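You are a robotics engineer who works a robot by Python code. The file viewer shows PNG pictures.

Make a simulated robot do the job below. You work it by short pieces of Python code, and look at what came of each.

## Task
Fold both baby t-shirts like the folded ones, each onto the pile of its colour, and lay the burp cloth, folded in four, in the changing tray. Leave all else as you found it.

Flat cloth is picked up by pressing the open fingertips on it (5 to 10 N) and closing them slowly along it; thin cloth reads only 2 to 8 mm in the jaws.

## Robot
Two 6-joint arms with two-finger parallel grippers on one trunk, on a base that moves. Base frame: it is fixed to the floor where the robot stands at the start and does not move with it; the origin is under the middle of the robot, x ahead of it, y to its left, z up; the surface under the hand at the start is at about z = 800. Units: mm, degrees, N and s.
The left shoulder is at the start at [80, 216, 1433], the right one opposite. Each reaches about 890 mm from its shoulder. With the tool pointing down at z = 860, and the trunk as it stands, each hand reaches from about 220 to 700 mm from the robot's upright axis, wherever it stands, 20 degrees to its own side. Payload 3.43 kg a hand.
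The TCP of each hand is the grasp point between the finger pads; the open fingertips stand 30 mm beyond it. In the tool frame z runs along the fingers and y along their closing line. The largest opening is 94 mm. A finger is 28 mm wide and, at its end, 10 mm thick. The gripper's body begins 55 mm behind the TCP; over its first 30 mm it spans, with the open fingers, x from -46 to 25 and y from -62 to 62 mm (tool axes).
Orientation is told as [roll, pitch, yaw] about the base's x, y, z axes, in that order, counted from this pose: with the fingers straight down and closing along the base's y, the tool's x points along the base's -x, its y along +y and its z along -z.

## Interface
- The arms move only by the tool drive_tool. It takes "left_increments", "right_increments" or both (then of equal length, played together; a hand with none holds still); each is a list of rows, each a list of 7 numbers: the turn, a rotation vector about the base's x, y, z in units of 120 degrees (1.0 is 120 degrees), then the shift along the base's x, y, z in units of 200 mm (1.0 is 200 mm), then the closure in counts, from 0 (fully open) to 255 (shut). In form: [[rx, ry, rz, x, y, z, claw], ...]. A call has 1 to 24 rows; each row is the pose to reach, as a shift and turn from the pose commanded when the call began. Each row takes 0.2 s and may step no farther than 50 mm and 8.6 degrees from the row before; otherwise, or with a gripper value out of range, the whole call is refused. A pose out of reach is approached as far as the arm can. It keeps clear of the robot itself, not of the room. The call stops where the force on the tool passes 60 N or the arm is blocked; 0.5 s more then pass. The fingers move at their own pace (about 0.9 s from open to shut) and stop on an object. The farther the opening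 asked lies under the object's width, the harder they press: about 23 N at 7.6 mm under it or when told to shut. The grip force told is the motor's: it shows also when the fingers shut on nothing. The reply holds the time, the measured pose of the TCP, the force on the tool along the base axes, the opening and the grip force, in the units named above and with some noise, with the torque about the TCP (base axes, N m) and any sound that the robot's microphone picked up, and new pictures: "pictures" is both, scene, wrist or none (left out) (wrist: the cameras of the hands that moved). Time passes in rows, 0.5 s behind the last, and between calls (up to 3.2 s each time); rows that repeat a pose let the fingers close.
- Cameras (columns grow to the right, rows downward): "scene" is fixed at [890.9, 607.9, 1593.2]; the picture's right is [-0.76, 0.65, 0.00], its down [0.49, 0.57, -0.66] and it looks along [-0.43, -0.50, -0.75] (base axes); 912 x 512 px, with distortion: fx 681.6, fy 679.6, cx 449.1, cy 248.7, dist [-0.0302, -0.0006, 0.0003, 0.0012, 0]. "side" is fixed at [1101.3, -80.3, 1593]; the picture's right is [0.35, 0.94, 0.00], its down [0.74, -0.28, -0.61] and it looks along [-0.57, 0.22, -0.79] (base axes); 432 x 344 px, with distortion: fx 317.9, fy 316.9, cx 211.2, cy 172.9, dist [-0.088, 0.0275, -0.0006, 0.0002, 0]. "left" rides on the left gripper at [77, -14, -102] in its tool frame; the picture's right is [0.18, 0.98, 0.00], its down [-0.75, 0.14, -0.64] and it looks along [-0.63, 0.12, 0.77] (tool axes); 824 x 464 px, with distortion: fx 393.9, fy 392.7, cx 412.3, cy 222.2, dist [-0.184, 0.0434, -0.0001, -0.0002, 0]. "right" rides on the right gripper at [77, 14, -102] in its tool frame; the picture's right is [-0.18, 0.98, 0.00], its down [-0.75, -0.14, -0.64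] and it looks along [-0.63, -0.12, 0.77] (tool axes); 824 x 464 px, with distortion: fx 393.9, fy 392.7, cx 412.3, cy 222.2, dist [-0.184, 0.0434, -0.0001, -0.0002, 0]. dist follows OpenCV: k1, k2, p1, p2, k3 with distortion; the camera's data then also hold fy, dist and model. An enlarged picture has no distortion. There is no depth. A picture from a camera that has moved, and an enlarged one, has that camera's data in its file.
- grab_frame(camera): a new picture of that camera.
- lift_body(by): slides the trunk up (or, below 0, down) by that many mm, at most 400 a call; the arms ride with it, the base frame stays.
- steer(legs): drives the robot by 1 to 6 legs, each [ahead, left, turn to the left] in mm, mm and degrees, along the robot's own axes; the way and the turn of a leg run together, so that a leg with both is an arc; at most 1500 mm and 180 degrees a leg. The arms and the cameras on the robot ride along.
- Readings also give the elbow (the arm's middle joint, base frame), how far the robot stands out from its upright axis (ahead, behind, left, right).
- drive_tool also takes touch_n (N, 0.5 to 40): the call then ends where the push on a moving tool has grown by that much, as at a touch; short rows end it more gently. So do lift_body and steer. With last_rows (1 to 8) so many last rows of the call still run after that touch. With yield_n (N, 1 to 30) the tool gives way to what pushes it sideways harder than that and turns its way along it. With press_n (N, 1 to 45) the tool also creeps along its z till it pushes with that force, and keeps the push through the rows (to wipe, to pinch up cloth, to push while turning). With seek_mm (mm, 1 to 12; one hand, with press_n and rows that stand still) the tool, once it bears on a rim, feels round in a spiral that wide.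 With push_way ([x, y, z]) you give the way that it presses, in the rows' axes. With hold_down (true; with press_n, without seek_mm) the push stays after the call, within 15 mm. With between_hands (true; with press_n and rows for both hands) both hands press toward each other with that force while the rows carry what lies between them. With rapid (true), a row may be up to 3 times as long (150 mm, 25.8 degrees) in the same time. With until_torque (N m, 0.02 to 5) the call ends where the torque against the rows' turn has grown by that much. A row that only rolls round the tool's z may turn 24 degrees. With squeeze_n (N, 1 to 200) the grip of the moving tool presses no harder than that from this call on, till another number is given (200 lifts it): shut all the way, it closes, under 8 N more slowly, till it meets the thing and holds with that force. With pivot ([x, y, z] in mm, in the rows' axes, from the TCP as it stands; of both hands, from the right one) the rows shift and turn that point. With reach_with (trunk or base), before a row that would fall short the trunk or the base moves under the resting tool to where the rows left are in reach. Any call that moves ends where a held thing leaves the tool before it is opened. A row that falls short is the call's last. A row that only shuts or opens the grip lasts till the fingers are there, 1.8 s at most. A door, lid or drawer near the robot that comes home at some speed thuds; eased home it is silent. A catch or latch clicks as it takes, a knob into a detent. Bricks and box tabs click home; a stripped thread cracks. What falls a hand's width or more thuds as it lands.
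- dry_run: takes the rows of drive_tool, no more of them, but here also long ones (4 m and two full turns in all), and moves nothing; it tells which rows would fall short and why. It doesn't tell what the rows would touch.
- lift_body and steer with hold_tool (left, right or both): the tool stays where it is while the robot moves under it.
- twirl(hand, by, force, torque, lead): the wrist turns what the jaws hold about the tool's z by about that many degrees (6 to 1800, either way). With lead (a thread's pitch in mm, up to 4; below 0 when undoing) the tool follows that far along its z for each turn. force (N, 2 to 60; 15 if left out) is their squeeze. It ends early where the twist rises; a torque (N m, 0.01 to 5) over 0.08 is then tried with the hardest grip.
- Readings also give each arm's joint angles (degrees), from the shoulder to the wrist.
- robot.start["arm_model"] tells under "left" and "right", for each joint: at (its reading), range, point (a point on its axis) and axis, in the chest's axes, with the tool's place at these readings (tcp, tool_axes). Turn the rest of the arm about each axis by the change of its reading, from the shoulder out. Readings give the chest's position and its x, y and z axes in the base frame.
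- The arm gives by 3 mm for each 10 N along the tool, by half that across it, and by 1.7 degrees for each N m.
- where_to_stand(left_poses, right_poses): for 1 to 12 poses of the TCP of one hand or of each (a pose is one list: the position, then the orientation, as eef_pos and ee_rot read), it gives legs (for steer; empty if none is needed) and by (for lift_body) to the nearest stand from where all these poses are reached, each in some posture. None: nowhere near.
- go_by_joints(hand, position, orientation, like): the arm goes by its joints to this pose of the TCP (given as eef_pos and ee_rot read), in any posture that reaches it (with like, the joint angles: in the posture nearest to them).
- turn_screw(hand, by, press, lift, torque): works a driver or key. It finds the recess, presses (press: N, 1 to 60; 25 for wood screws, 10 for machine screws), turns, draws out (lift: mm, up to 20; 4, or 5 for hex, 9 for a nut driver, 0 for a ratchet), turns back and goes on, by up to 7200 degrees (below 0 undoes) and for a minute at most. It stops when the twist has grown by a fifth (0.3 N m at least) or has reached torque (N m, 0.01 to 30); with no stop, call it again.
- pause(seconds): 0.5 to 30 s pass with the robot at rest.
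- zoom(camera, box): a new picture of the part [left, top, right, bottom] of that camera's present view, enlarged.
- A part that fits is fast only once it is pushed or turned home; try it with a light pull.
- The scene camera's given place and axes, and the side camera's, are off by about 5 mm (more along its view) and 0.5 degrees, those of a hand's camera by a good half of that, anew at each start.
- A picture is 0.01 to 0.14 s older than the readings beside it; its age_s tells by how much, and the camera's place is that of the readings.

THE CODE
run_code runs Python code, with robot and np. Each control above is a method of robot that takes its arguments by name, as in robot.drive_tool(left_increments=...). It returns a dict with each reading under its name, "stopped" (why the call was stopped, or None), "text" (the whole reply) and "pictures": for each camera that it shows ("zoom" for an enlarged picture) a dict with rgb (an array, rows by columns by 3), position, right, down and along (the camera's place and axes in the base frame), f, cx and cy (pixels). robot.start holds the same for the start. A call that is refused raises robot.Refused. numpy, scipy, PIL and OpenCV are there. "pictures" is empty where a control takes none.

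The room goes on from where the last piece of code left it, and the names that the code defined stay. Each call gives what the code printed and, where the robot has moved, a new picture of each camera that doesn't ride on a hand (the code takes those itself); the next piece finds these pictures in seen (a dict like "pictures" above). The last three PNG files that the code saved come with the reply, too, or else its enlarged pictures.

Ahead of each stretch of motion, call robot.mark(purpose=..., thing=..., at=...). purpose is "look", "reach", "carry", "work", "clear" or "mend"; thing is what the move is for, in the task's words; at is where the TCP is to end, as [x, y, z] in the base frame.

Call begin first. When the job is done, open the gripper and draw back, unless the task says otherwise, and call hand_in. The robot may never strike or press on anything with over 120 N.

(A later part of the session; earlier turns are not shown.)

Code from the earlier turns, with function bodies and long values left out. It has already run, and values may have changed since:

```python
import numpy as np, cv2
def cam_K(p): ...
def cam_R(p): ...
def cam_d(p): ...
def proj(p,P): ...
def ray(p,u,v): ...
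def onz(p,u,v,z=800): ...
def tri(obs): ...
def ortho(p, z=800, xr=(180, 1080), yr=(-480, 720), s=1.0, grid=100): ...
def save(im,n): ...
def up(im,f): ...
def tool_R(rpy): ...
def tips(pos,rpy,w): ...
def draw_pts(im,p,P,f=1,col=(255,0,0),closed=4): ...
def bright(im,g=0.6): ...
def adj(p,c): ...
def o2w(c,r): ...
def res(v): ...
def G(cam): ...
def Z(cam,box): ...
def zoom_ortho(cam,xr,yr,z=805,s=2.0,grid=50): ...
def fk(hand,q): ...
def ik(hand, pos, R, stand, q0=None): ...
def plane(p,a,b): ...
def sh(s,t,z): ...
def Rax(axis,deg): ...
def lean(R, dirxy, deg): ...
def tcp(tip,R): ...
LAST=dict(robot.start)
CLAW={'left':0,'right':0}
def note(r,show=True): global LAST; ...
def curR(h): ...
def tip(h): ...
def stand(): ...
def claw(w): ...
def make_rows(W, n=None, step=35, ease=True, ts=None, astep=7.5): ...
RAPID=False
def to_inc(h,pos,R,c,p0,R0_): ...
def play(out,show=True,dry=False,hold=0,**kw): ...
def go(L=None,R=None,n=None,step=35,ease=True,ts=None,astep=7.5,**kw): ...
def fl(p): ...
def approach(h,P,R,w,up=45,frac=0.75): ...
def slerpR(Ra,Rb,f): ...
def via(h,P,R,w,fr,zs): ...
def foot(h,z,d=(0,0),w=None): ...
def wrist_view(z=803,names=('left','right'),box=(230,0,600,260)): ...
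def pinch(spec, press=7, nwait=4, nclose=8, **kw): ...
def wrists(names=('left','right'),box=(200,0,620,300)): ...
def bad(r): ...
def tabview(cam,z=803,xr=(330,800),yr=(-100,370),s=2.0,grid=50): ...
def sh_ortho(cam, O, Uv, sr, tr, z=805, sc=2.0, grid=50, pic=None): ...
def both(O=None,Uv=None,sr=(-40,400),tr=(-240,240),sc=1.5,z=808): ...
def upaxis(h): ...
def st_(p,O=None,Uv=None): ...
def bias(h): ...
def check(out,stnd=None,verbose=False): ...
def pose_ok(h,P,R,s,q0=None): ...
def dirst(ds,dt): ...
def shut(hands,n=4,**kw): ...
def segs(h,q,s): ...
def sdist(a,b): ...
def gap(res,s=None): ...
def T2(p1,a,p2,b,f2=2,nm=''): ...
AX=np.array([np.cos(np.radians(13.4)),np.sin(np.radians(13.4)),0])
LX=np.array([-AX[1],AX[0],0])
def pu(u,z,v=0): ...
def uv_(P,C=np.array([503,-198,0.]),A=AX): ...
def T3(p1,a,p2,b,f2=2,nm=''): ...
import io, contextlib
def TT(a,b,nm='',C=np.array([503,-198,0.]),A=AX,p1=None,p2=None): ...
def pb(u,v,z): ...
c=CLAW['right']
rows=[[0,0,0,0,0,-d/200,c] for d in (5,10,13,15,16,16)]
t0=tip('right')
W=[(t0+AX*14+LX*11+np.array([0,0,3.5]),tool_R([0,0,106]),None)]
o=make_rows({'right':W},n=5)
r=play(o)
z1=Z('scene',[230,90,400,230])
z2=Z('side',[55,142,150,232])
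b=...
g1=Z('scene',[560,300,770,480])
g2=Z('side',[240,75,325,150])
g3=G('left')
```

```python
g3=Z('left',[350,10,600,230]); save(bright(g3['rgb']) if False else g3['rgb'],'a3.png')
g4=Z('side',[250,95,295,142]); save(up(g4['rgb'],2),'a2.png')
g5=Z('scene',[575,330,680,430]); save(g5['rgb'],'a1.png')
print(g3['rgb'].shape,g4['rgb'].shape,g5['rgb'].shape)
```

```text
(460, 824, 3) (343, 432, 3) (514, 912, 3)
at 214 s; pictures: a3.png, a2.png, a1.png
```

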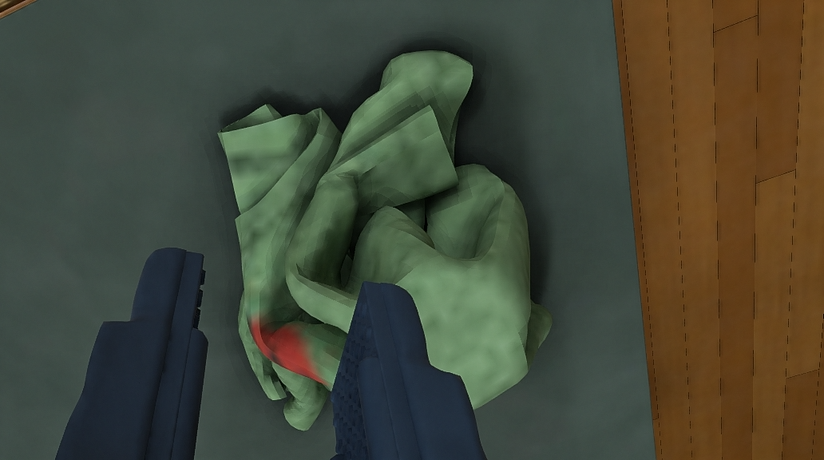

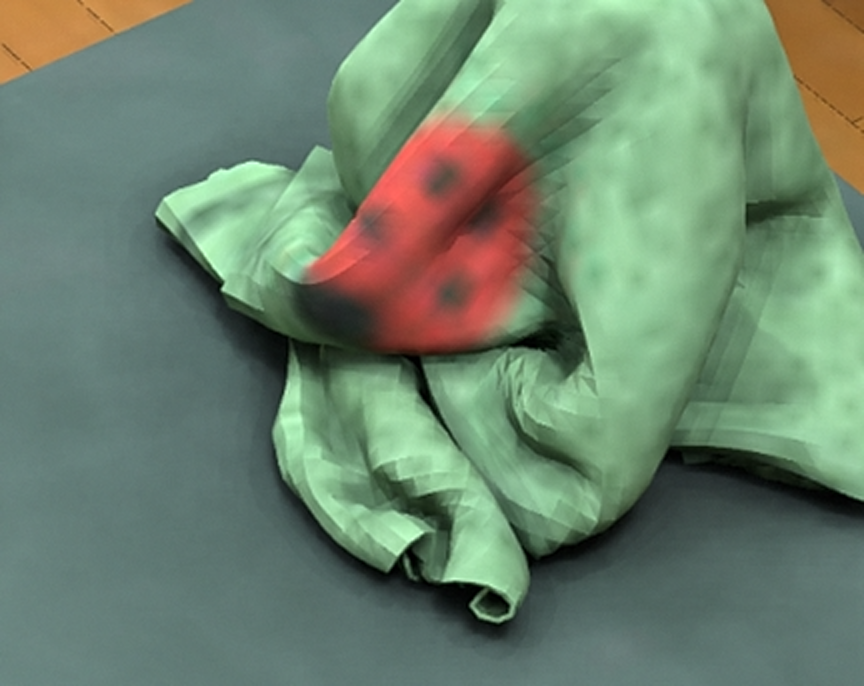

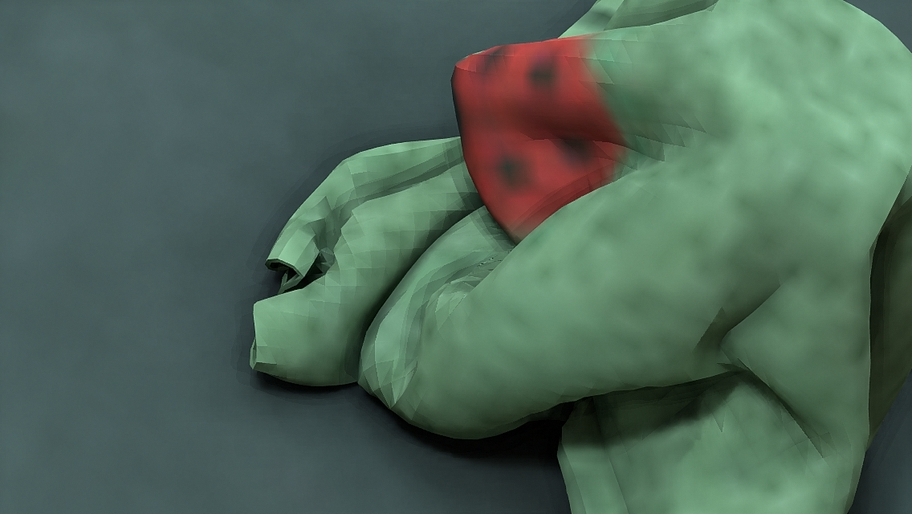

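```python
def TP(p1,a,p2,b,nm='',f2=1):
    with contextlib.redirect_stdout(io.StringIO()) as f:
        P=T2(p1,a,p2,b,f2=f2,nm=nm)
    print(nm, np.round(P,0), 'err', f.getvalue().split('err')[-1].strip()); return P
F={}
F['cornerA']=TP(g3,(220,132),g4,(157,213),'corner A',2)
F['cornerB']=TP(g3,(268,104),g4,(222,170),'corner B',2)
F['ptC']=TP(g3,(236,217),g4,(222,290),'pt C',2)
F['ptD']=TP(g3,(320,109),g4,(318,148),'pt D',2)
F['cuff1']=TP(g5,(268,262),g4,(390,570),'cuff1',2)
F['cuff2']=TP(g5,(253,362),g4,(493,620),'cuff2',2)
TP(g3,(276,398),g4,(390,570),'cuff1 (wrist)',2)
TP(g3,(298,428),g4,(493,620),'cuff2 (wrist)',2)
F['elbow']=TP(g5,(345,160),g4,(275,430),'sleeve bend',2)
F['bird']=TP(g5,(455,68),g4,(303,280),'bird corner',2)
F['flap']=TP(g1,(432,455),g2,(618,500),'far-left flap',2)
for k in ['cornerA','cornerB','ptC','ptD','cuff1','cuff2','flap']:
    print(k,[np.round(proj(p,F[k]),0) for p in (g1,g3)])
for z in (805,820,840): print(z, onz(g3,431,105,z), onz(g3,457,180,z), onz(g3,440,52,z), onz(g3,548,315,z))
g6=Z('left',[365,15,520,130]); save(bright(g6['rgb']),'a1.png')
g7=Z('left',[370,100,570,225]); save(bright(g7['rgb']),'a2.png')
```

```text
corner A [307. 386. 808.] err 1.3
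corner B [299. 409. 809.] err 1.2
pt C [344. 386. 813.] err 1.5
pt D [304. 432. 814.] err 2.8
cuff1 [445. 384. 809.] err 0.7
cuff2 [468. 400. 808.] err 0.0
cuff1 (wrist) [448. 385. 811.] err 1.7
cuff2 (wrist) [471. 396. 812.] err 1.4
sleeve bend [403. 376. 815.] err 4.7
bird corner [383. 387. 846.] err 1.7
far-left flap [464. 510. 806.] err 0.1
cornerA [array([[431.,  79.]]), array([[223., 133.]])]
cornerB [array([[478.,  97.]]), array([[271., 105.]])]
ptC [array([[386., 114.]]), array([[239., 218.]])]
ptD [array([[512., 127.]]), array([[326., 111.]])]
cuff1 [array([[244., 231.]]), array([[271., 391.]])]
cuff2 [array([[236., 285.]]), array([[306., 419.]])]
flap [array([[432., 455.]]), array([[502., 385.]])]
805 [311.51404065 476.1906655  805.        ] [345.79386932 486.77280283 805.        ] [291.53734062 480.50836113 805.        ] [423.91092583 532.17680723 805.        ]
820 [307.05407458 473.97034979 820.        ] [339.80218615 484.07964811 820.        ] [287.96998849 478.0951189  820.        ] [414.42875757 527.45487662 820.        ]
840 [301.10745315 471.00992885 840.        ] [331.81327526 480.48877513 840.        ] [283.21351899 474.87746259 840.        ] [401.78586654 521.15896912 840.        ]
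at 214 s; pictures: a1.png, a2.png
```

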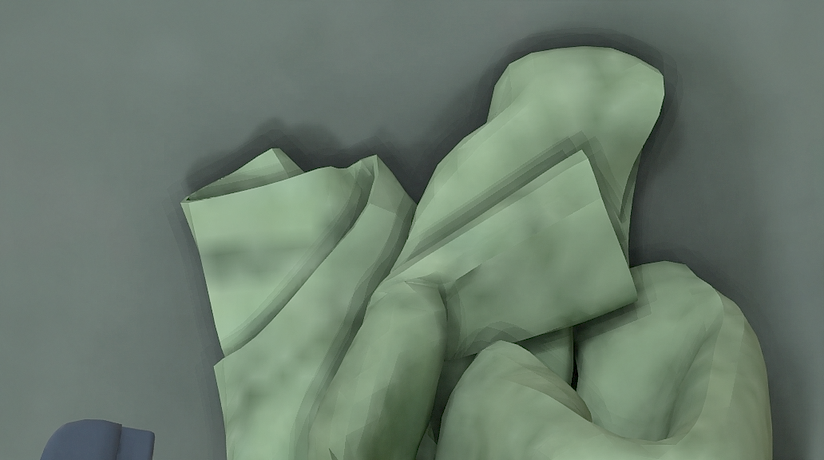

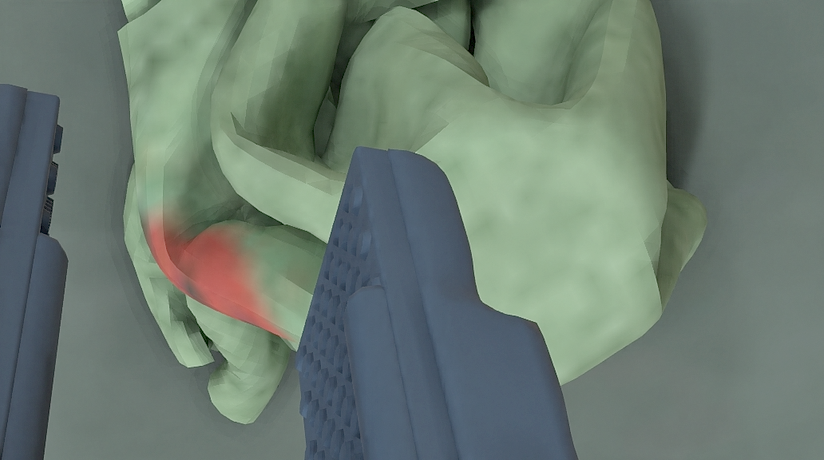

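```python
import os,glob
fs=sorted(glob.glob('*.png'),key=os.path.getmtime); print(os.getcwd(),len(fs)); print(fs)
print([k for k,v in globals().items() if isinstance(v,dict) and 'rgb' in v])
```

```text
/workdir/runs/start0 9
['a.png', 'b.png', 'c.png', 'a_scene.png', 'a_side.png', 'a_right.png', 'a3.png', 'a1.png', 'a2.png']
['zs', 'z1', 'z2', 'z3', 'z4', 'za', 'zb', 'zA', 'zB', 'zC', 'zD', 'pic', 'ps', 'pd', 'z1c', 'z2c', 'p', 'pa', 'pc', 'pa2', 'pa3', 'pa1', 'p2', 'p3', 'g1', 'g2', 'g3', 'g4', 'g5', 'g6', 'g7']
at 214 s; pictures: none, as the robot has not moved
```

```python
from PIL import Image, ImageDraw
names=['zs','z4','za','zb','zA','zB','zC','zD','pic','ps','pd','z1c','z2c','pa','pc','pa2']
M=Image.new('RGB',(4*400,4*260))
for i,k in enumerate(names):
    im=Image.fromarray(globals()[k]['rgb']); im.thumbnail((400,260)); M.paste(im,((i%4)*400,(i//4)*260)); ImageDraw.Draw(M).text(((i%4)*400+3,(i//4)*260+3),k,fill=(255,255,0))
M.save('a1.png')
save(up(robot.start['pictures']['scene']['rgb'],1.5),'a2.png')
```

```text
at 214 s; pictures: a1.png, a2.png
```

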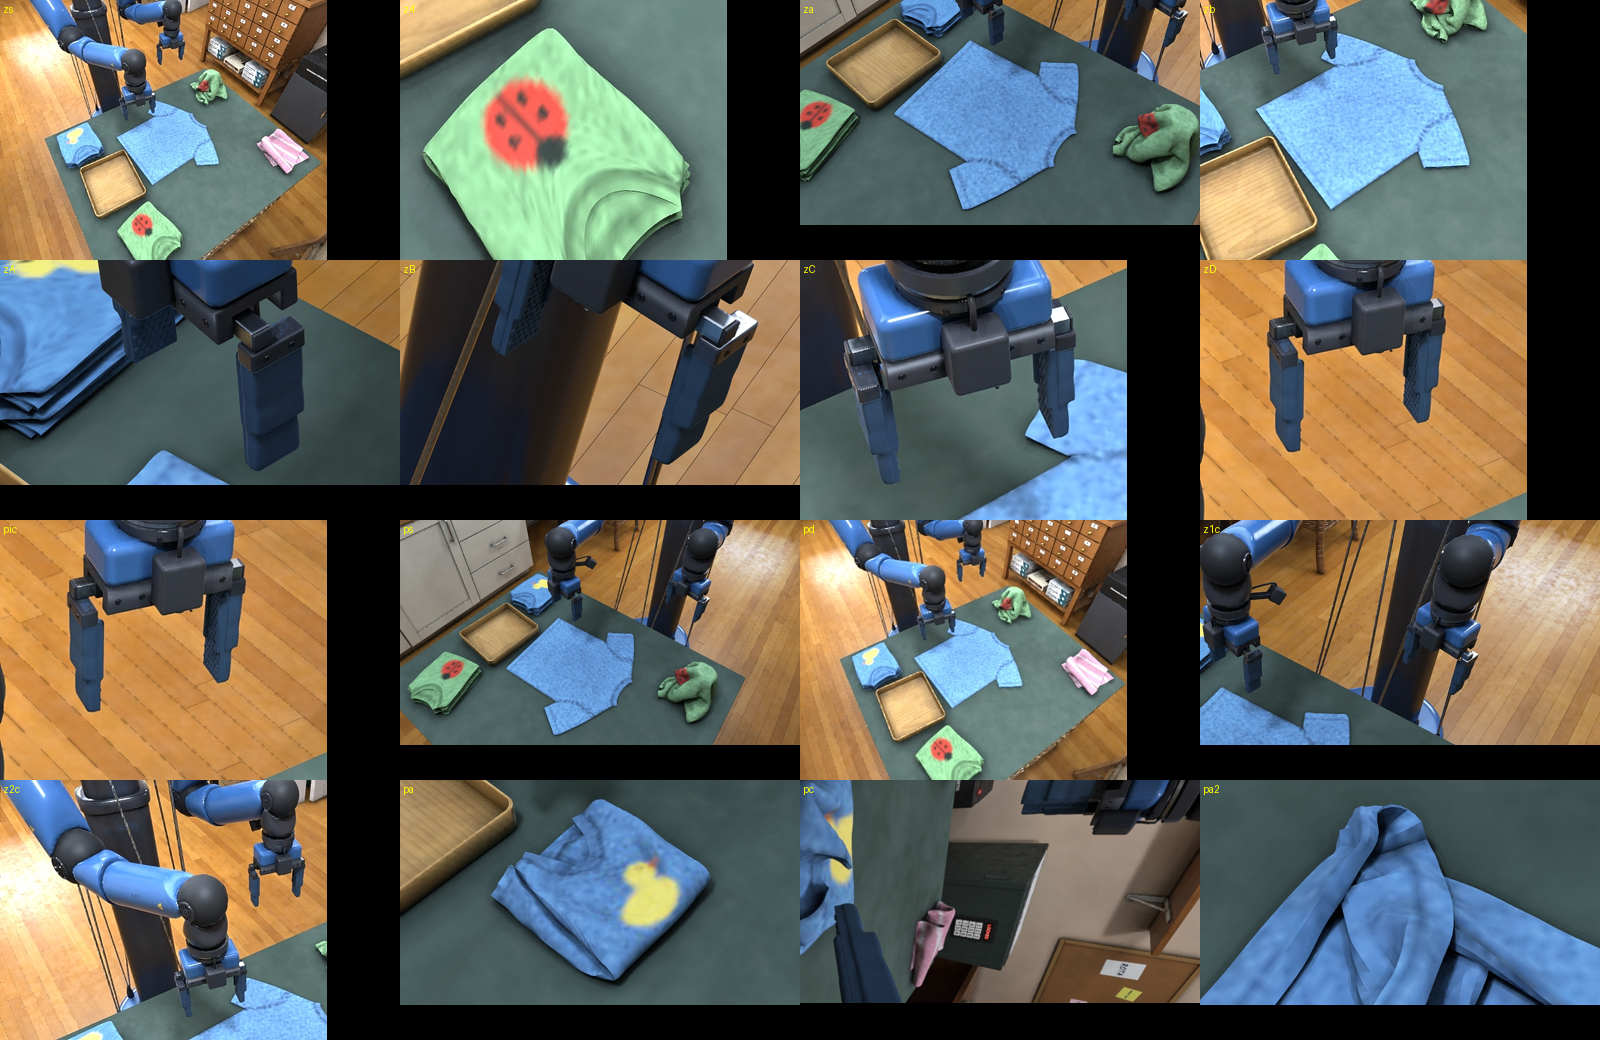

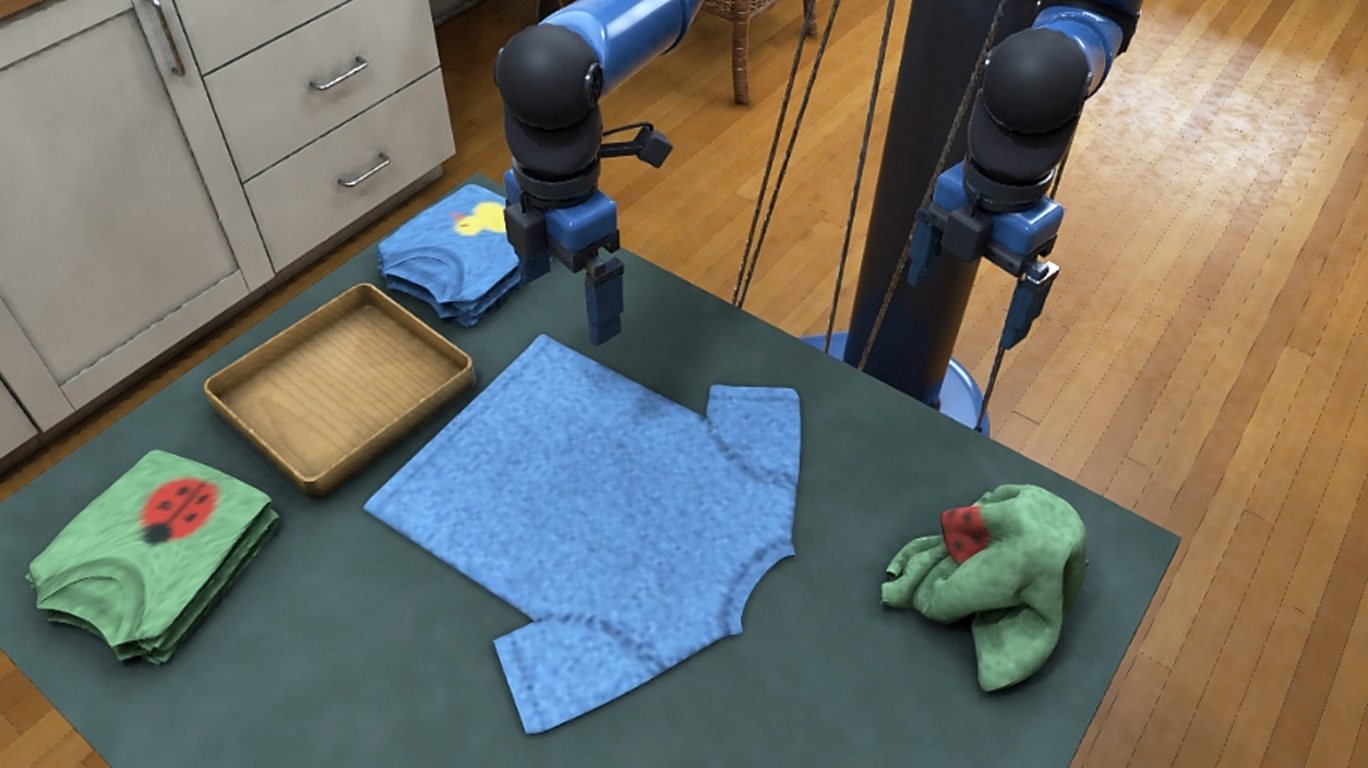

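```python
TA=np.array([0.976,0.217,0]); TL=np.array([-0.217,0.976,0])
def al(P): P=np.array(P,float); return np.round([P[:2]@TA[:2],P[:2]@TL[:2]],0)
def W_(a,l,z): return TA*a+TL*l+np.array([0,0,z])
ps=G('scene'); pd=G('side')
print('cabinet legs',[al(onz(pd,u,v,0)) for u,v in [(348,138),(270,77),(368,150),(413,188)]])
print('base corners',[ (np.round(onz(ps,u,v,z),0)) for (u,v) in [(652,284),(640,230),(625,207),(505,208)] for z in (120,)], stand())
zz=Z('scene',[470,150,700,310]); save(zz['rgb'],'a1.png')
zz2=Z('side',[230,0,432,200]); save(up(zz2['rgb'],2),'a2.png')
save(G('left')['rgb'],'a3.png')
print(LAST['stands out'])
```

```text
cabinet legs [array([ 292., 1340.]), array([-559., 1331.]), array([ 447., 1371.]), array([ 824., 1361.])]
base corners [array([-313.,   88.,  120.]), array([-452.,  -65.,  120.]), array([-494., -157.,  120.]), array([-209., -393.,  120.])] (-73.9, -65.6, 13.7, 1504.1)
[572.0, 410.0, 433.0, 361.0]
at 214 s; pictures: a1.png, a2.png, a3.png
```

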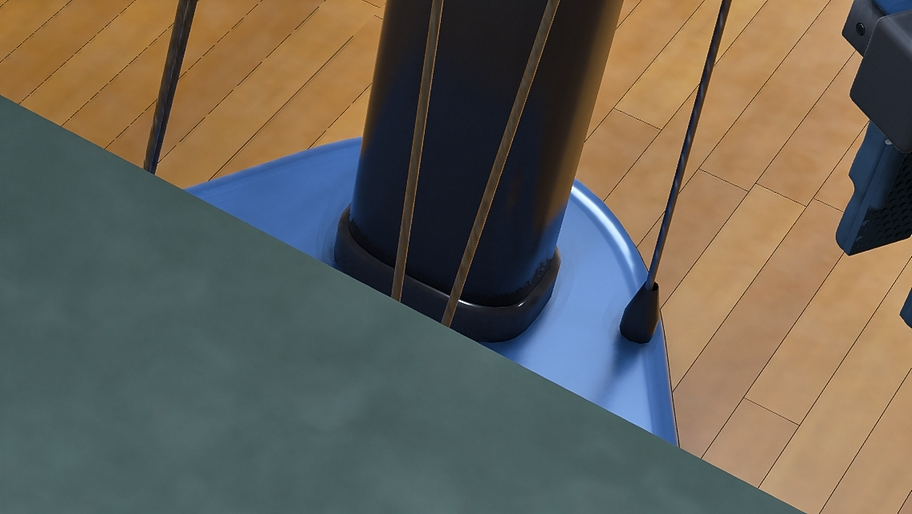

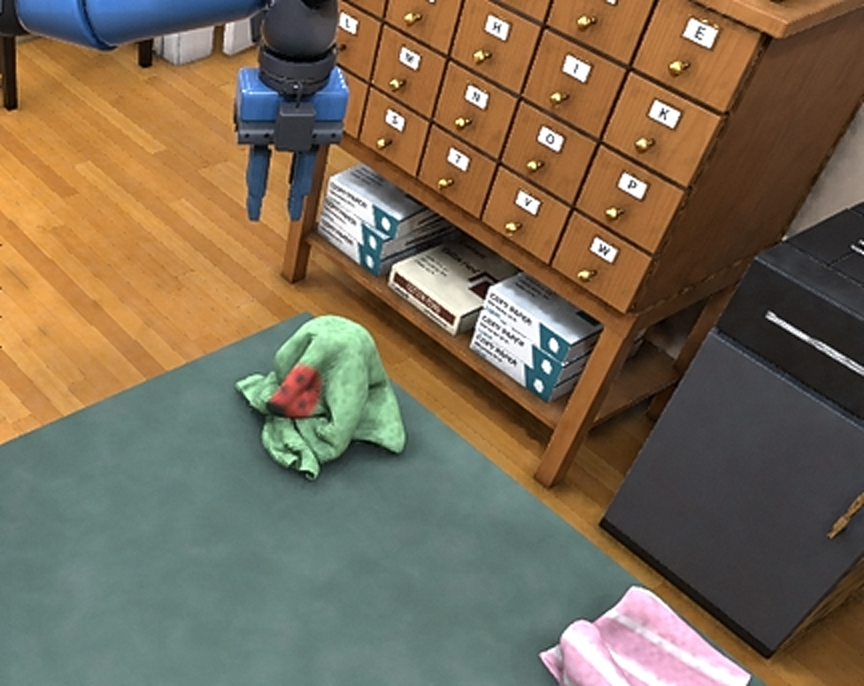

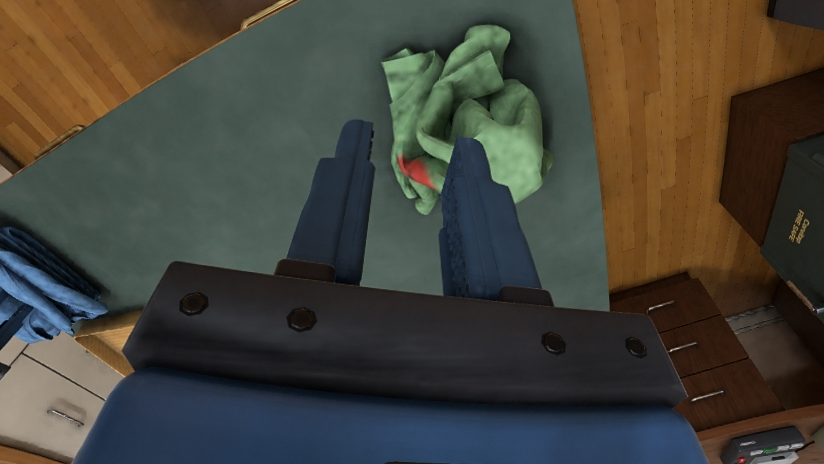

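```python
sx,sy,sh_,cz=stand()
for z in (100,150,200,250,300):
    print(z, np.round(onz(zz,448,282,z)[:2]-[sx,sy],0), [ (np.round(np.linalg.norm(onz(zz,u,v,z)[:2]-[sx,sy]),0), np.round(np.degrees(np.arctan2(*(onz(zz,u,v,z)[:2]-[sx,sy])[::-1]))-sh_,0)) for u,v in [(678,440),(660,290),(620,215),(575,183),(360,138),(190,188)]])
print([ (k,v) for k,v in robot.start.items() if 'stand' in k])
Pp=np.array([325,481,825.])
for st in [(-20,330,10,1450),(-30,300,15,1450),(0,260,25,1450),(-60,300,10,1420)]:
    print(st, al([st[0],st[1],0]), np.round(np.hypot(st[0]-246,st[1]-505)), pose_ok('right',Pp,tool_R([0,0,60]),st), pose_ok('left',np.array([440,385,805.]),tool_R([0,0,10]),st))
```

```text
100 [-240. -100.] [(np.float64(298.0), np.float64(134.0)), (np.float64(385.0), np.float64(161.0)), (np.float64(435.0), np.float64(-187.0)), (np.float64(446.0), np.float64(-180.0)), (np.float64(430.0), np.float64(-152.0)), (np.float64(374.0), np.float64(-126.0))]
150 [-200.  -74.] [(np.float64(275.0), np.float64(127.0)), (np.float64(343.0), np.float64(157.0)), (np.float64(386.0), np.float64(-190.0)), (np.float64(395.0), np.float64(-182.0)), (np.float64(376.0), np.float64(-151.0)), (np.float64(329.0), np.float64(-122.0))]
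200 [-159.  -48.] [(np.float64(258.0), np.float64(118.0)), (np.float64(303.0), np.float64(151.0)), (np.float64(338.0), np.float64(-193.0)), (np.float64(344.0), np.float64(-185.0)), (np.float64(323.0), np.float64(-150.0)), (np.float64(286.0), np.float64(-117.0))]
250 [-119.  -22.] [(np.float64(248.0), np.float64(108.0)), (np.float64(267.0), np.float64(144.0)), (np.float64(293.0), np.float64(162.0)), (np.float64(294.0), np.float64(-188.0)), (np.float64(269.0), np.float64(-149.0)), (np.float64(245.0), np.float64(-111.0))]
300 [-78.   4.] [(np.float64(245.0), np.float64(98.0)), (np.float64(236.0), np.float64(135.0)), (np.float64(249.0), np.float64(156.0)), (np.float64(246.0), np.float64(-193.0)), (np.float64(216.0), np.float64(-147.0)), (np.float64(209.0), np.float64(-102.0))]
[('stands out', [582.0, 332.0, 350.0, 311.0])]
(-20, 330, 10, 1450) [ 52. 326.] 318.0 (array([-47.,  10.,   0.,  79.,   0., -89.,  -3.]), 0.0) (array([-32.,  17.,   0.,  66.,   0., -83.,  32.]), 0.0)
(-30, 300, 15, 1450) [ 36. 299.] 344.0 (array([-44.,  12.,   0.,  76.,   0., -89.,  -1.]), 0.0) (array([-33.,  21.,   0.,  61.,   0., -81.,  28.]), 0.0)
(0, 260, 25, 1450) [ 56. 254.] 347.0 (array([-42.,  10.,   0.,  80.,   0., -90.,   7.]), 0.0) (array([-38.,  21.,   0.,  61.,   0., -81.,  23.]), 0.0)
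(-60, 300, 10, 1420) [  7. 306.] 368.0 (array([-45.,  18.,   0.,  74.,   0., -92.,  -5.]), 0.0) (array([-27.,  21.,   0.,  66.,   0., -87.,  27.]), 0.0)
at 214 s; pictures: none, as the robot has not moved
```

```python
def rel(st,f,l):
    h=np.radians(st[2]); return np.array([st[0]+f*np.cos(h)-l*np.sin(h), st[1]+f*np.sin(h)+l*np.cos(h)])
def leg_to(x,y,hd):
    s=stand(); d=np.array([x-s[0],y-s[1]]); dth=(hd-s[2]+180)%360-180; th=np.radians(dth)
    m=np.radians(s[2])+th/2; k=1 if abs(th)<1e-6 else (th/2)/np.sin(th/2)
    return [float(k*(d[0]*np.cos(m)+d[1]*np.sin(m))), float(k*(-d[0]*np.sin(m)+d[1]*np.cos(m))), float(dth)]
t0=tip('right')
Pn=np.r_[rel(stand(),425,10),980]
W=[(t0+np.array([0,2,40]),None,24),(np.r_[t0[:2]*0.7+Pn[:2]*0.3,950],tool_R([0,0,103]),34),(Pn,tool_R([0,0,97]),48)]
for P,R,_ in W[1:]: print(pose_ok('right',np.array(P,float),R,stand()))
o=make_rows({'right':W},step=38)
play(o,dry=True); print(gap(check(o)), leg_to(-60,240,22))
robot.mark(purpose="clear", thing="blue t-shirt", at=list(map(float,Pn+[0,0,30])))
r=play(o)
z1=Z('scene',[230,90,400,230]); z2=Z('side',[55,142,150,232])
robot.mark(purpose="reach", thing="green t-shirt", at=[325,478,855])
r=robot.steer(legs=[leg_to(-60,240,22)]); note(r); print(stand())
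h1=G('right'); h2=G('left')
save(h1['rgb'],'a1.png'); save(h2['rgb'],'a2.png'); save(z1['rgb'],'a3.png')
```

```text
(array([  -5.,    9.,    0.,   93.,    0., -102.,  -84.]), 0.0)
(array([ -33.,   10.,    0.,   98.,    0., -108.,  -50.]), 0.0)
dry 11 rows: every row is in reach
right err 0.0 min [ -33.    8.    0.   71.   -0. -108.  -97.] max [  5.  15.   0.  99.   0. -86. -50.] elbow z 1150.0
arm gap [315 315 315 315 315 315 314 300 276 246 228]
228.4665353722831 [106.99878783726452, 286.8791697079486, 8.300000000000011]
t 216.6 stopped: None
  left tip [ 289.3  413.1 1009.1] rot [0.0, 0.2, -20.1] F [-0.1, 0.3, -0.5] w 29.5 g 0.1
  right tip [335.8  44.5 981.2] rot [-0.3, -0.4, 97.0] F [-0.3, -0.6, -0.4] w 47.1 g 0.1
  | right joints allow a turn about the tool's z of: [220.0, -120.0]
t 219.2 stopped: None
  left tip [ 239.5  761.5 1008.6] rot [-0.1, 0.2, -12.0] F [-0.1, 0.5, -0.3] w 29.5 g 0.1
  right tip [336.1 402.6 980.8] rot [-0.1, -0.2, 104.9] F [0.5, -0.9, -0.6] w 47.1 g 0.2
(-58.2, 234.0, 21.5, 1504.0)
at 219 s; pictures: scene, side, a1.png, a2.png, a3.png
```

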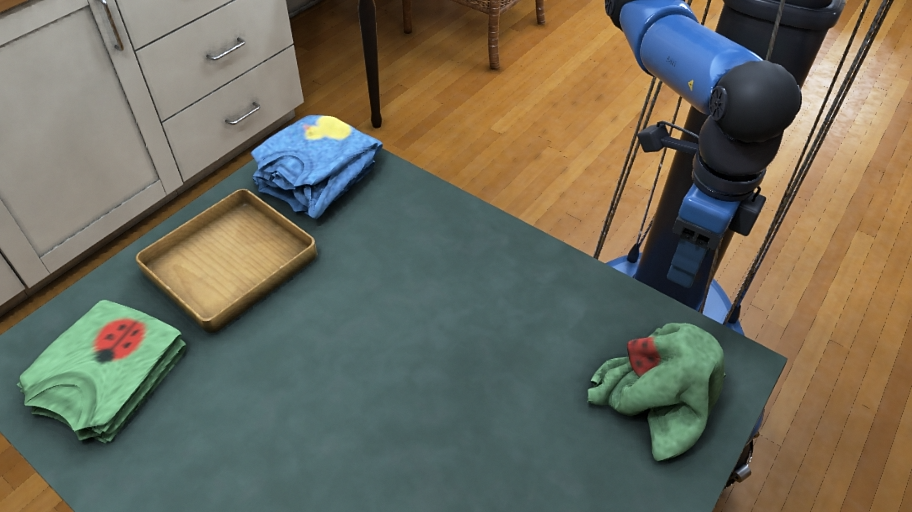

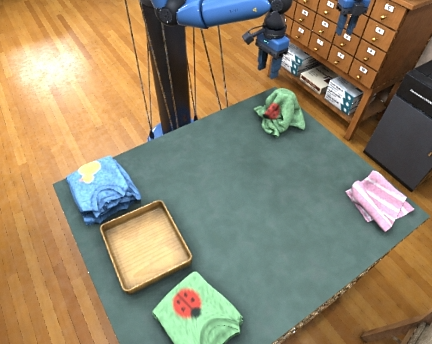

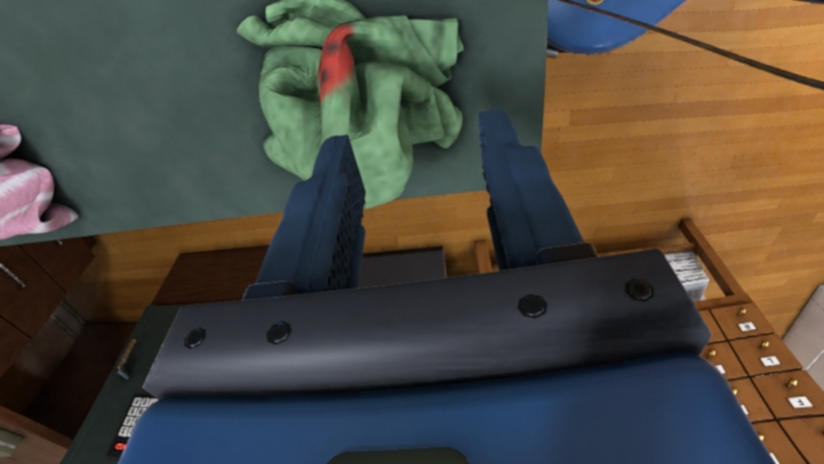

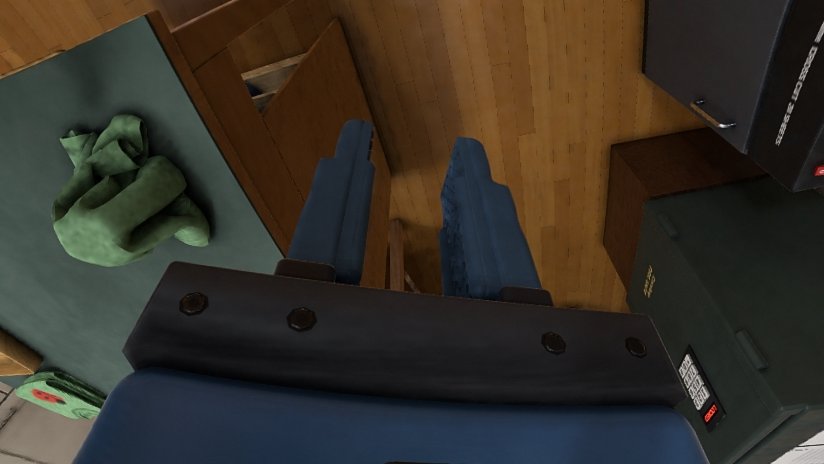

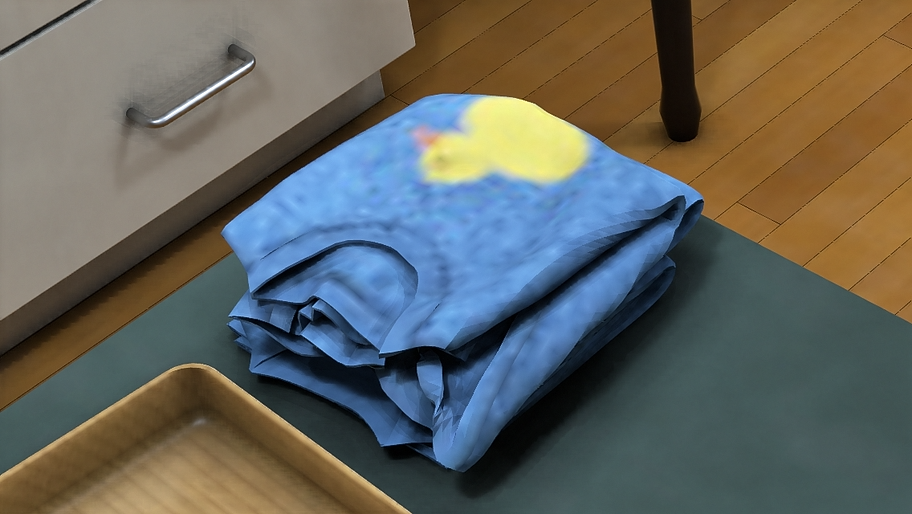

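```python
h1=Z('right',[320,0,500,160]); save(bright(h1['rgb']),'a1.png')
h2=Z('left',[45,100,225,275]); save(bright(h2['rgb']),'a2.png')
h3=Z('right',[220,0,400,120]); save(bright(h3['rgb']),'a3.png')
```

```text
at 219 s; pictures: a1.png, a2.png, a3.png
```

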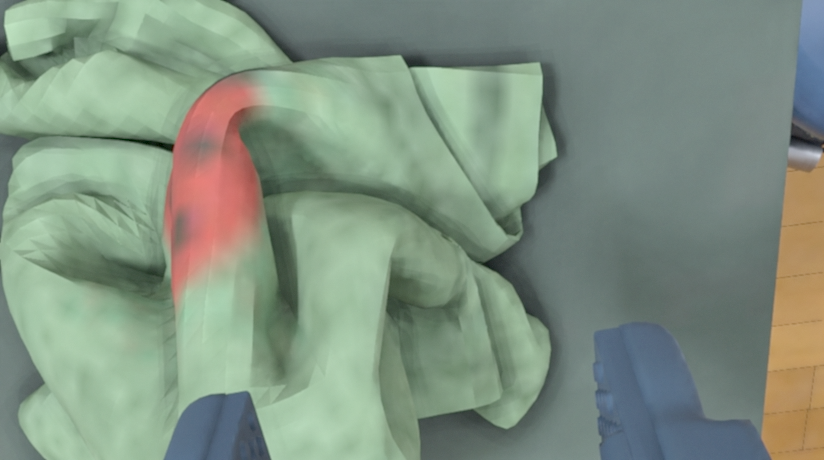

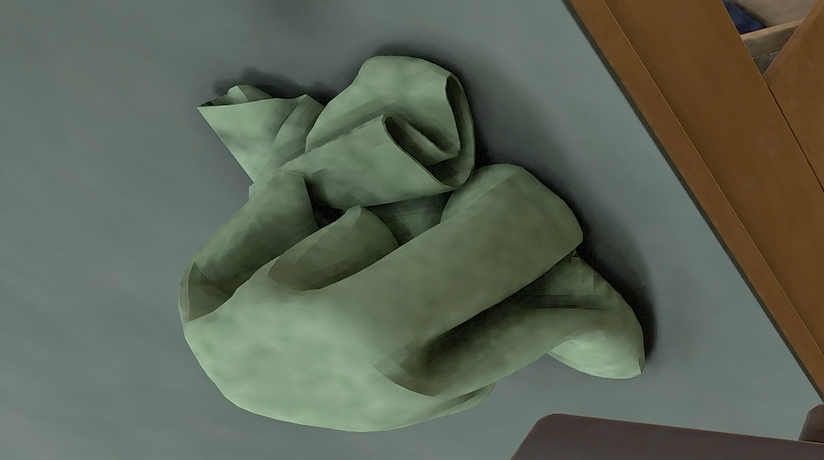

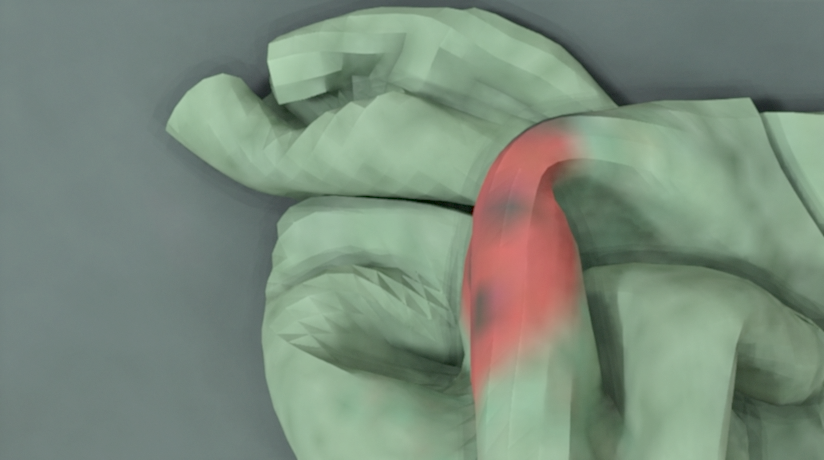

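```python
print(g6['position'],h1['position'],h2['position'])
F['under']=TP(g6,(583,150),h2,(385,117),'cuffL under corner')
TP(h1,(500,397),h2,(385,117),'cuffL under corner (R/L)')
F['bend']=TP(g6,(636,302),h2,(456,190),'cuffL bend')
F['top']=TP(g6,(663,75),h2,(450,73),'cuffL top')
TP(h1,(510,428),h2,(450,73),'cuffL top (R/L)')
TP(h1,(510,428),g6,(663,75),'cuffL top (R/g6)')
TP(h1,(549,330),g6,(510,63),'bulge right (R/g6)')
TP(h2,(368,58),g6,(510,63),'bulge right (L/g6)')
TP(h1,(541,63),g6,(183,202),'corner A'); TP(h1,(541,63),h2,(198,107),'corner A')
TP(h1,(522,238),g6,(375,157),'D')
for a,b in [((270,45),(390,570)),((168,128),(493,620)),((278,103),(430,535))]:
    TP(h3,a,g4,b,'cuffR',2)
TP(h3,(270,45),g5,(268,262),'cuffR1')
h4=Z('left',[110,105,160,170]); save(bright(h4['rgb']),'a1.png')
O1=ortho(h1,z=815,xr=(250,400),yr=(370,530),s=4,grid=20); O2=ortho(g6,z=815,xr=(250,400),yr=(370,530),s=4,grid=20)
print(type(O1))
save(np.hstack([np.array(O1),np.array(O2)]),'a2.png')
```

```text
[ 211.7  426.5 1140.7] [ 342.2  323.9 1111.5] [ 161.1  765.7 1139.8]
cuffL under corner [307. 473. 825.] err 1.5
cuffL under corner (R/L) [307. 472. 825.] err 1.5
cuffL bend [342. 484. 825.] err 1.1
cuffL top [299. 493. 807.] err 0.2
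cuffL top (R/L) [299. 493. 806.] err 0.2
cuffL top (R/g6) [299. 493. 805.] err 0.1
bulge right (R/g6) [291. 460. 801.] err 1.1
bulge right (L/g6) [292. 461. 804.] err 0.8
corner A [306. 384. 807.] err 1.3
corner A [308. 383. 810.] err 2.0
D [304. 429. 808.] err 0.4
cuffR [445. 383. 809.] err 1.5
cuffR [470. 399. 810.] err 0.1
cuffR [444. 393. 816.] err 2.0
cuffR1 [444. 382. 809.] err 1.3
<class 'numpy.ndarray'>
at 219 s; pictures: a1.png, a2.png
```

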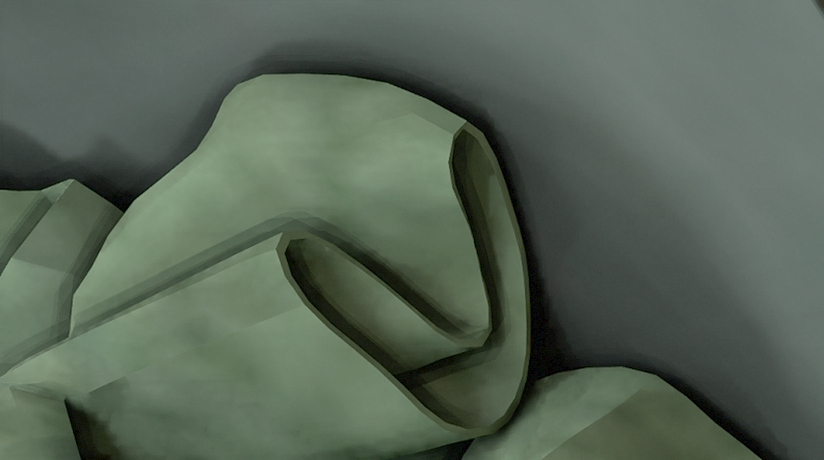

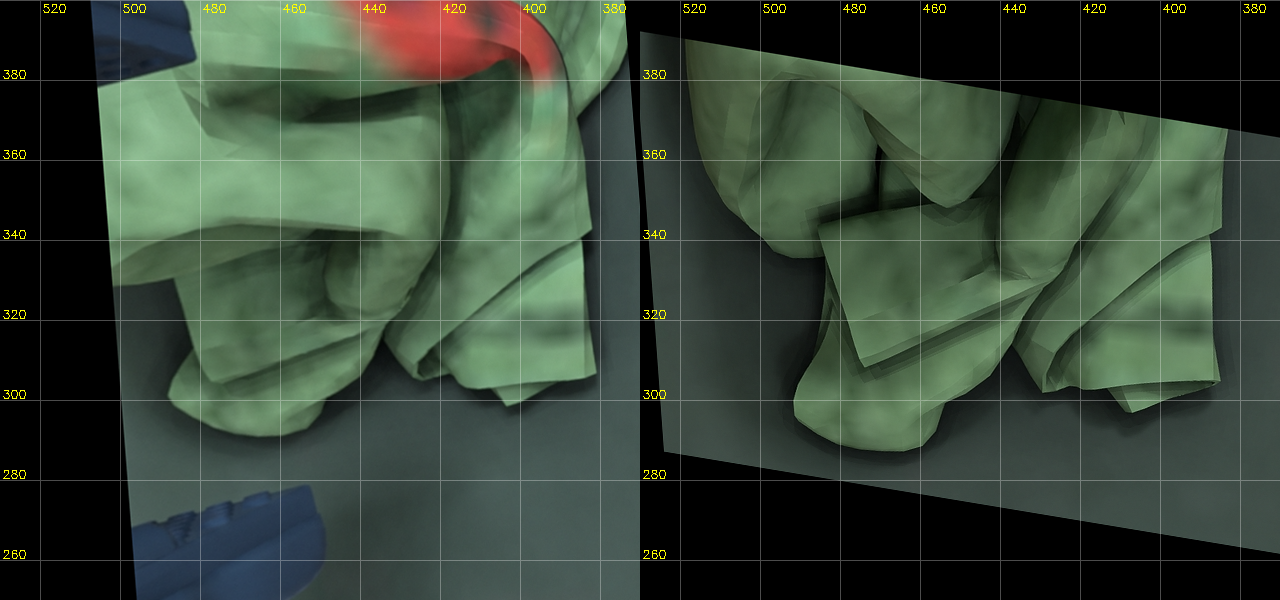

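```python
import dis
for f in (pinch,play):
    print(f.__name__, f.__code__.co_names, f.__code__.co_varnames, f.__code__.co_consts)
dis.dis(pinch)
```

```text
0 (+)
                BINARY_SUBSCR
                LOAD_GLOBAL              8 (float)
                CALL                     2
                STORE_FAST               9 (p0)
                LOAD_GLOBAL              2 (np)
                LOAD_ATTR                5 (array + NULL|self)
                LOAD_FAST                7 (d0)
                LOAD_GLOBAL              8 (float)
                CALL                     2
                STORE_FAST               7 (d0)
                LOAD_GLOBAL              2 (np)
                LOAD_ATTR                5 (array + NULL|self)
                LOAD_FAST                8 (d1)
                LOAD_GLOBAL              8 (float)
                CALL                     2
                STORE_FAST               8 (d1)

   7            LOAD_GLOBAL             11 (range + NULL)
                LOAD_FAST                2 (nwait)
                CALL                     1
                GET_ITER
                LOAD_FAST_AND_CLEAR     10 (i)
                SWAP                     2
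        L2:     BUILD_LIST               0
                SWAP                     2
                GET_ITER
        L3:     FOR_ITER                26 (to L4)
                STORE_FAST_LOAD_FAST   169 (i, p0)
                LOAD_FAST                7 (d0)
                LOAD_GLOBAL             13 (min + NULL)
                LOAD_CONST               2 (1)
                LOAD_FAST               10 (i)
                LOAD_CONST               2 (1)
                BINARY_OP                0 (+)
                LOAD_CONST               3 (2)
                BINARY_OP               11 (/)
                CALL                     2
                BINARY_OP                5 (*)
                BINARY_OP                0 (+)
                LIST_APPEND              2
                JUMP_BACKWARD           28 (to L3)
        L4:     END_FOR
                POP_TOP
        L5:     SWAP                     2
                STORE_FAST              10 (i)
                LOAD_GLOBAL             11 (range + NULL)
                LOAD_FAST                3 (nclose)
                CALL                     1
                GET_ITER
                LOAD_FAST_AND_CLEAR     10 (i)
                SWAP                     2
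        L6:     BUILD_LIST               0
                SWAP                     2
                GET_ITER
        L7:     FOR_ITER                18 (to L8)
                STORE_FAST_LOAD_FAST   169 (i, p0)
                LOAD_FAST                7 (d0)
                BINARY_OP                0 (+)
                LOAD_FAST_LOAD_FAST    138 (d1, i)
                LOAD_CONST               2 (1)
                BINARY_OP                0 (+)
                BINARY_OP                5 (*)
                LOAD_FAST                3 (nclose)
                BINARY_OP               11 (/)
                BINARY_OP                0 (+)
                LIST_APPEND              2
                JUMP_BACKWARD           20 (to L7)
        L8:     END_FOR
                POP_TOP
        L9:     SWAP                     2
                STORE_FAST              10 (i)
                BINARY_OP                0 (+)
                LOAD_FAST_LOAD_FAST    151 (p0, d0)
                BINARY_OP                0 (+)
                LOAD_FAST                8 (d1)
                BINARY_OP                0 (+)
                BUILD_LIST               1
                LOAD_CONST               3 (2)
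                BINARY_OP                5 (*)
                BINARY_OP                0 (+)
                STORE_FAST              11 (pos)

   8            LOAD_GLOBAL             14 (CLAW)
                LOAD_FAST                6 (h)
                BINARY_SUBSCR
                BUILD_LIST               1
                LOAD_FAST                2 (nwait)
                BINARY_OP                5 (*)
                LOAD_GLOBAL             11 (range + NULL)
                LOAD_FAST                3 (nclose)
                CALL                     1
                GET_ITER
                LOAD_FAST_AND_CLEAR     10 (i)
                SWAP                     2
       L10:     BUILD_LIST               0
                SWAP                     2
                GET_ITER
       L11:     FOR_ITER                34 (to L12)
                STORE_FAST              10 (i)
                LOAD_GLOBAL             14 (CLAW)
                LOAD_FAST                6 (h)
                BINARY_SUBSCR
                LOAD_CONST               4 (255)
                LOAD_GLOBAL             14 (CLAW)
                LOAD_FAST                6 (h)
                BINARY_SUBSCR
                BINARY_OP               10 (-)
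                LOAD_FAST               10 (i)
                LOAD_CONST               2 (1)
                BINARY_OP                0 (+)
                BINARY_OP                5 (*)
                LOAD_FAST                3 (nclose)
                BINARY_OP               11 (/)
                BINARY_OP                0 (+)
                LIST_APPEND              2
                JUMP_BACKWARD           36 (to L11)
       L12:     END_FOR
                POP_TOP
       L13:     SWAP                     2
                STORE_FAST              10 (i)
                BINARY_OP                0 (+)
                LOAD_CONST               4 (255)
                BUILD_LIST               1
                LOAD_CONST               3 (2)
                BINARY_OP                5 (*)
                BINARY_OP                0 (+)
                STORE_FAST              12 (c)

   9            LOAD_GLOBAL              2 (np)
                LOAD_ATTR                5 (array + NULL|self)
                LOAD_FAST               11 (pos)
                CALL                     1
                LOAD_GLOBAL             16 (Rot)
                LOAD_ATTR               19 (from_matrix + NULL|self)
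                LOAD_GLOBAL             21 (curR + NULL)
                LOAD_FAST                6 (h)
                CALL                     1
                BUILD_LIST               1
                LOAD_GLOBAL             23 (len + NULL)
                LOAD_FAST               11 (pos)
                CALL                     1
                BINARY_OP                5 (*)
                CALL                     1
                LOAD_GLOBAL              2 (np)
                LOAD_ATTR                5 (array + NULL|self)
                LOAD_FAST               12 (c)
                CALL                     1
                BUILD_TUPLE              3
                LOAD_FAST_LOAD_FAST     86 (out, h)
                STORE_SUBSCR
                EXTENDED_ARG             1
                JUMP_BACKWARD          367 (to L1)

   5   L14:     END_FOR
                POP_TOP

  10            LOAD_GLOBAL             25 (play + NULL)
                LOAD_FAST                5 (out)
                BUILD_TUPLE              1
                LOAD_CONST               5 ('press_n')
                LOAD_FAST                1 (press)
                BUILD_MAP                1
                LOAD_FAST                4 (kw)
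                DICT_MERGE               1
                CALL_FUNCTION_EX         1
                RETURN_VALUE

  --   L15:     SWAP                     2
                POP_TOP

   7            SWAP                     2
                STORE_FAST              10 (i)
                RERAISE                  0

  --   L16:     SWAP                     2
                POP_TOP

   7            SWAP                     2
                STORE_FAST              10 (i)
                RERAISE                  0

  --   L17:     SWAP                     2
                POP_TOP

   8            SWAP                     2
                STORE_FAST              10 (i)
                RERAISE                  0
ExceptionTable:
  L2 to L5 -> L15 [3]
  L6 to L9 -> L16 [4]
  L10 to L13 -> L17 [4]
at 219 s; pictures: none, as the robot has not moved
```

```python
def dv(deg): return np.array([np.cos(np.radians(deg)),np.sin(np.radians(deg)),0.])
UP=np.array([0,0,1.])
RC1=lean(tool_R([0,0,-80]),dv(10)[:2],4)
P1=np.array([297,486,0.])
W=[(np.array([315,445,965.]),tool_R([0,0,20]),42),(P1+UP*925,RC1,36)]
for P,R,_ in W: print(pose_ok('right',np.array(P,float),R,stand()))
o=make_rows({'right':W},step=30,astep=19)
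print(len(o['right'][0]),RAPID)
play(o,dry=True); print(gap(check(o)))
```

```text
(array([ -39.,   14.,    0.,   90.,    0., -104.,   40.]), 0.0)
(array([-45.,  17.,   0.,  78.,  -3., -93., 146.]), 0.0)
24 False
dry 24 rows: right hand would fall short: row 23, 24 (row 23: joint 6 at its end (1 is at the shoulder); short by 2.0 mm and 45.0 degrees; another posture of the arm reaches the last pose; with reach_with the robot looks for a place from which the rows are in reach)
right err 0.0 min [ -45.   11.    0.   78.   -3. -107.  -46.] max [-33.  17.   0.  97.   0. -93. 146.] elbow z 1155.0
arm gap [226 220 213 207 202 197 193 190 188 182 172 163 156 148 143 139 137 137
 132 125 120 117 117 117]
116.5937528197247
at 219 s; pictures: scene, side
```

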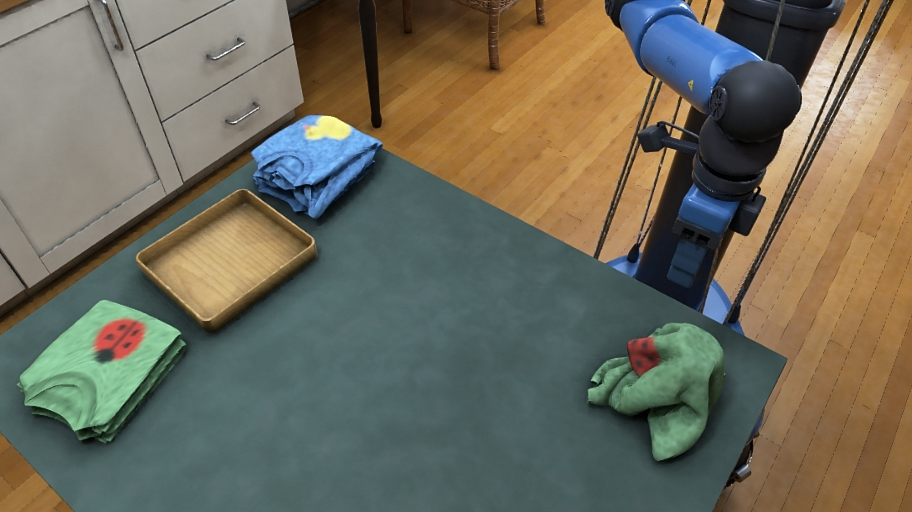

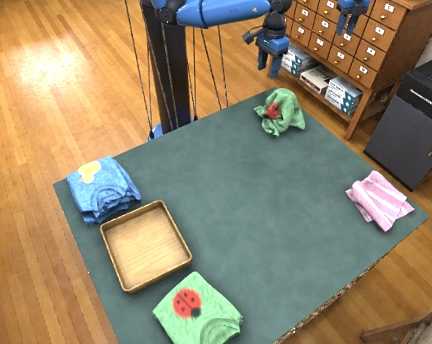

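```python
RAPID=True
W=[(np.array([315,445,968.]),tool_R([0,0,20]),42),(P1+UP*935,lean(tool_R([0,0,-66]),dv(10)[:2],4),36)]
o=make_rows({'right':W},step=30,astep=19)
RAPID=False
print(len(o['right'][0]))
play(o,dry=True)
r=play(o,rapid=True)
if not bad(r):
    r=robot.lift_body(by=-65); note(r)
h1=Z('right',[250,0,580,220]); save(bright(h1['rgb']),'a1.png')
h2=Z('left',[0,100,200,300]); save(bright(h2['rgb']),'a2.png')
```

```text
11
dry 11 rows: every row is in reach
t 222.6 stopped: None
  left tip [ 238.4  761.  1009.2] rot [0.0, 0.2, -12.0] F [0.0, -0.5, 0.3] w 29.5 g 0.0
  right tip [297.3 484.3 935. ] rot [3.7, -1.0, -66.1] F [-0.2, -0.1, 0.0] w 35.4 g 0.1
  | right joints allow a turn about the tool's z of: [40.0, -300.0]
t 224.0 stopped: None
  left tip [240.  761.  943.9] rot [0.0, 0.2, -12.0] F [0.1, -0.1, 0.3] w 29.5 g 0.1
  right tip [295.9 484.9 869.9] rot [3.7, -1.0, -66.1] F [-0.4, 0.3, -0.2] w 35.4 g 0.0
at 224 s; pictures: scene, side, a1.png, a2.png
```

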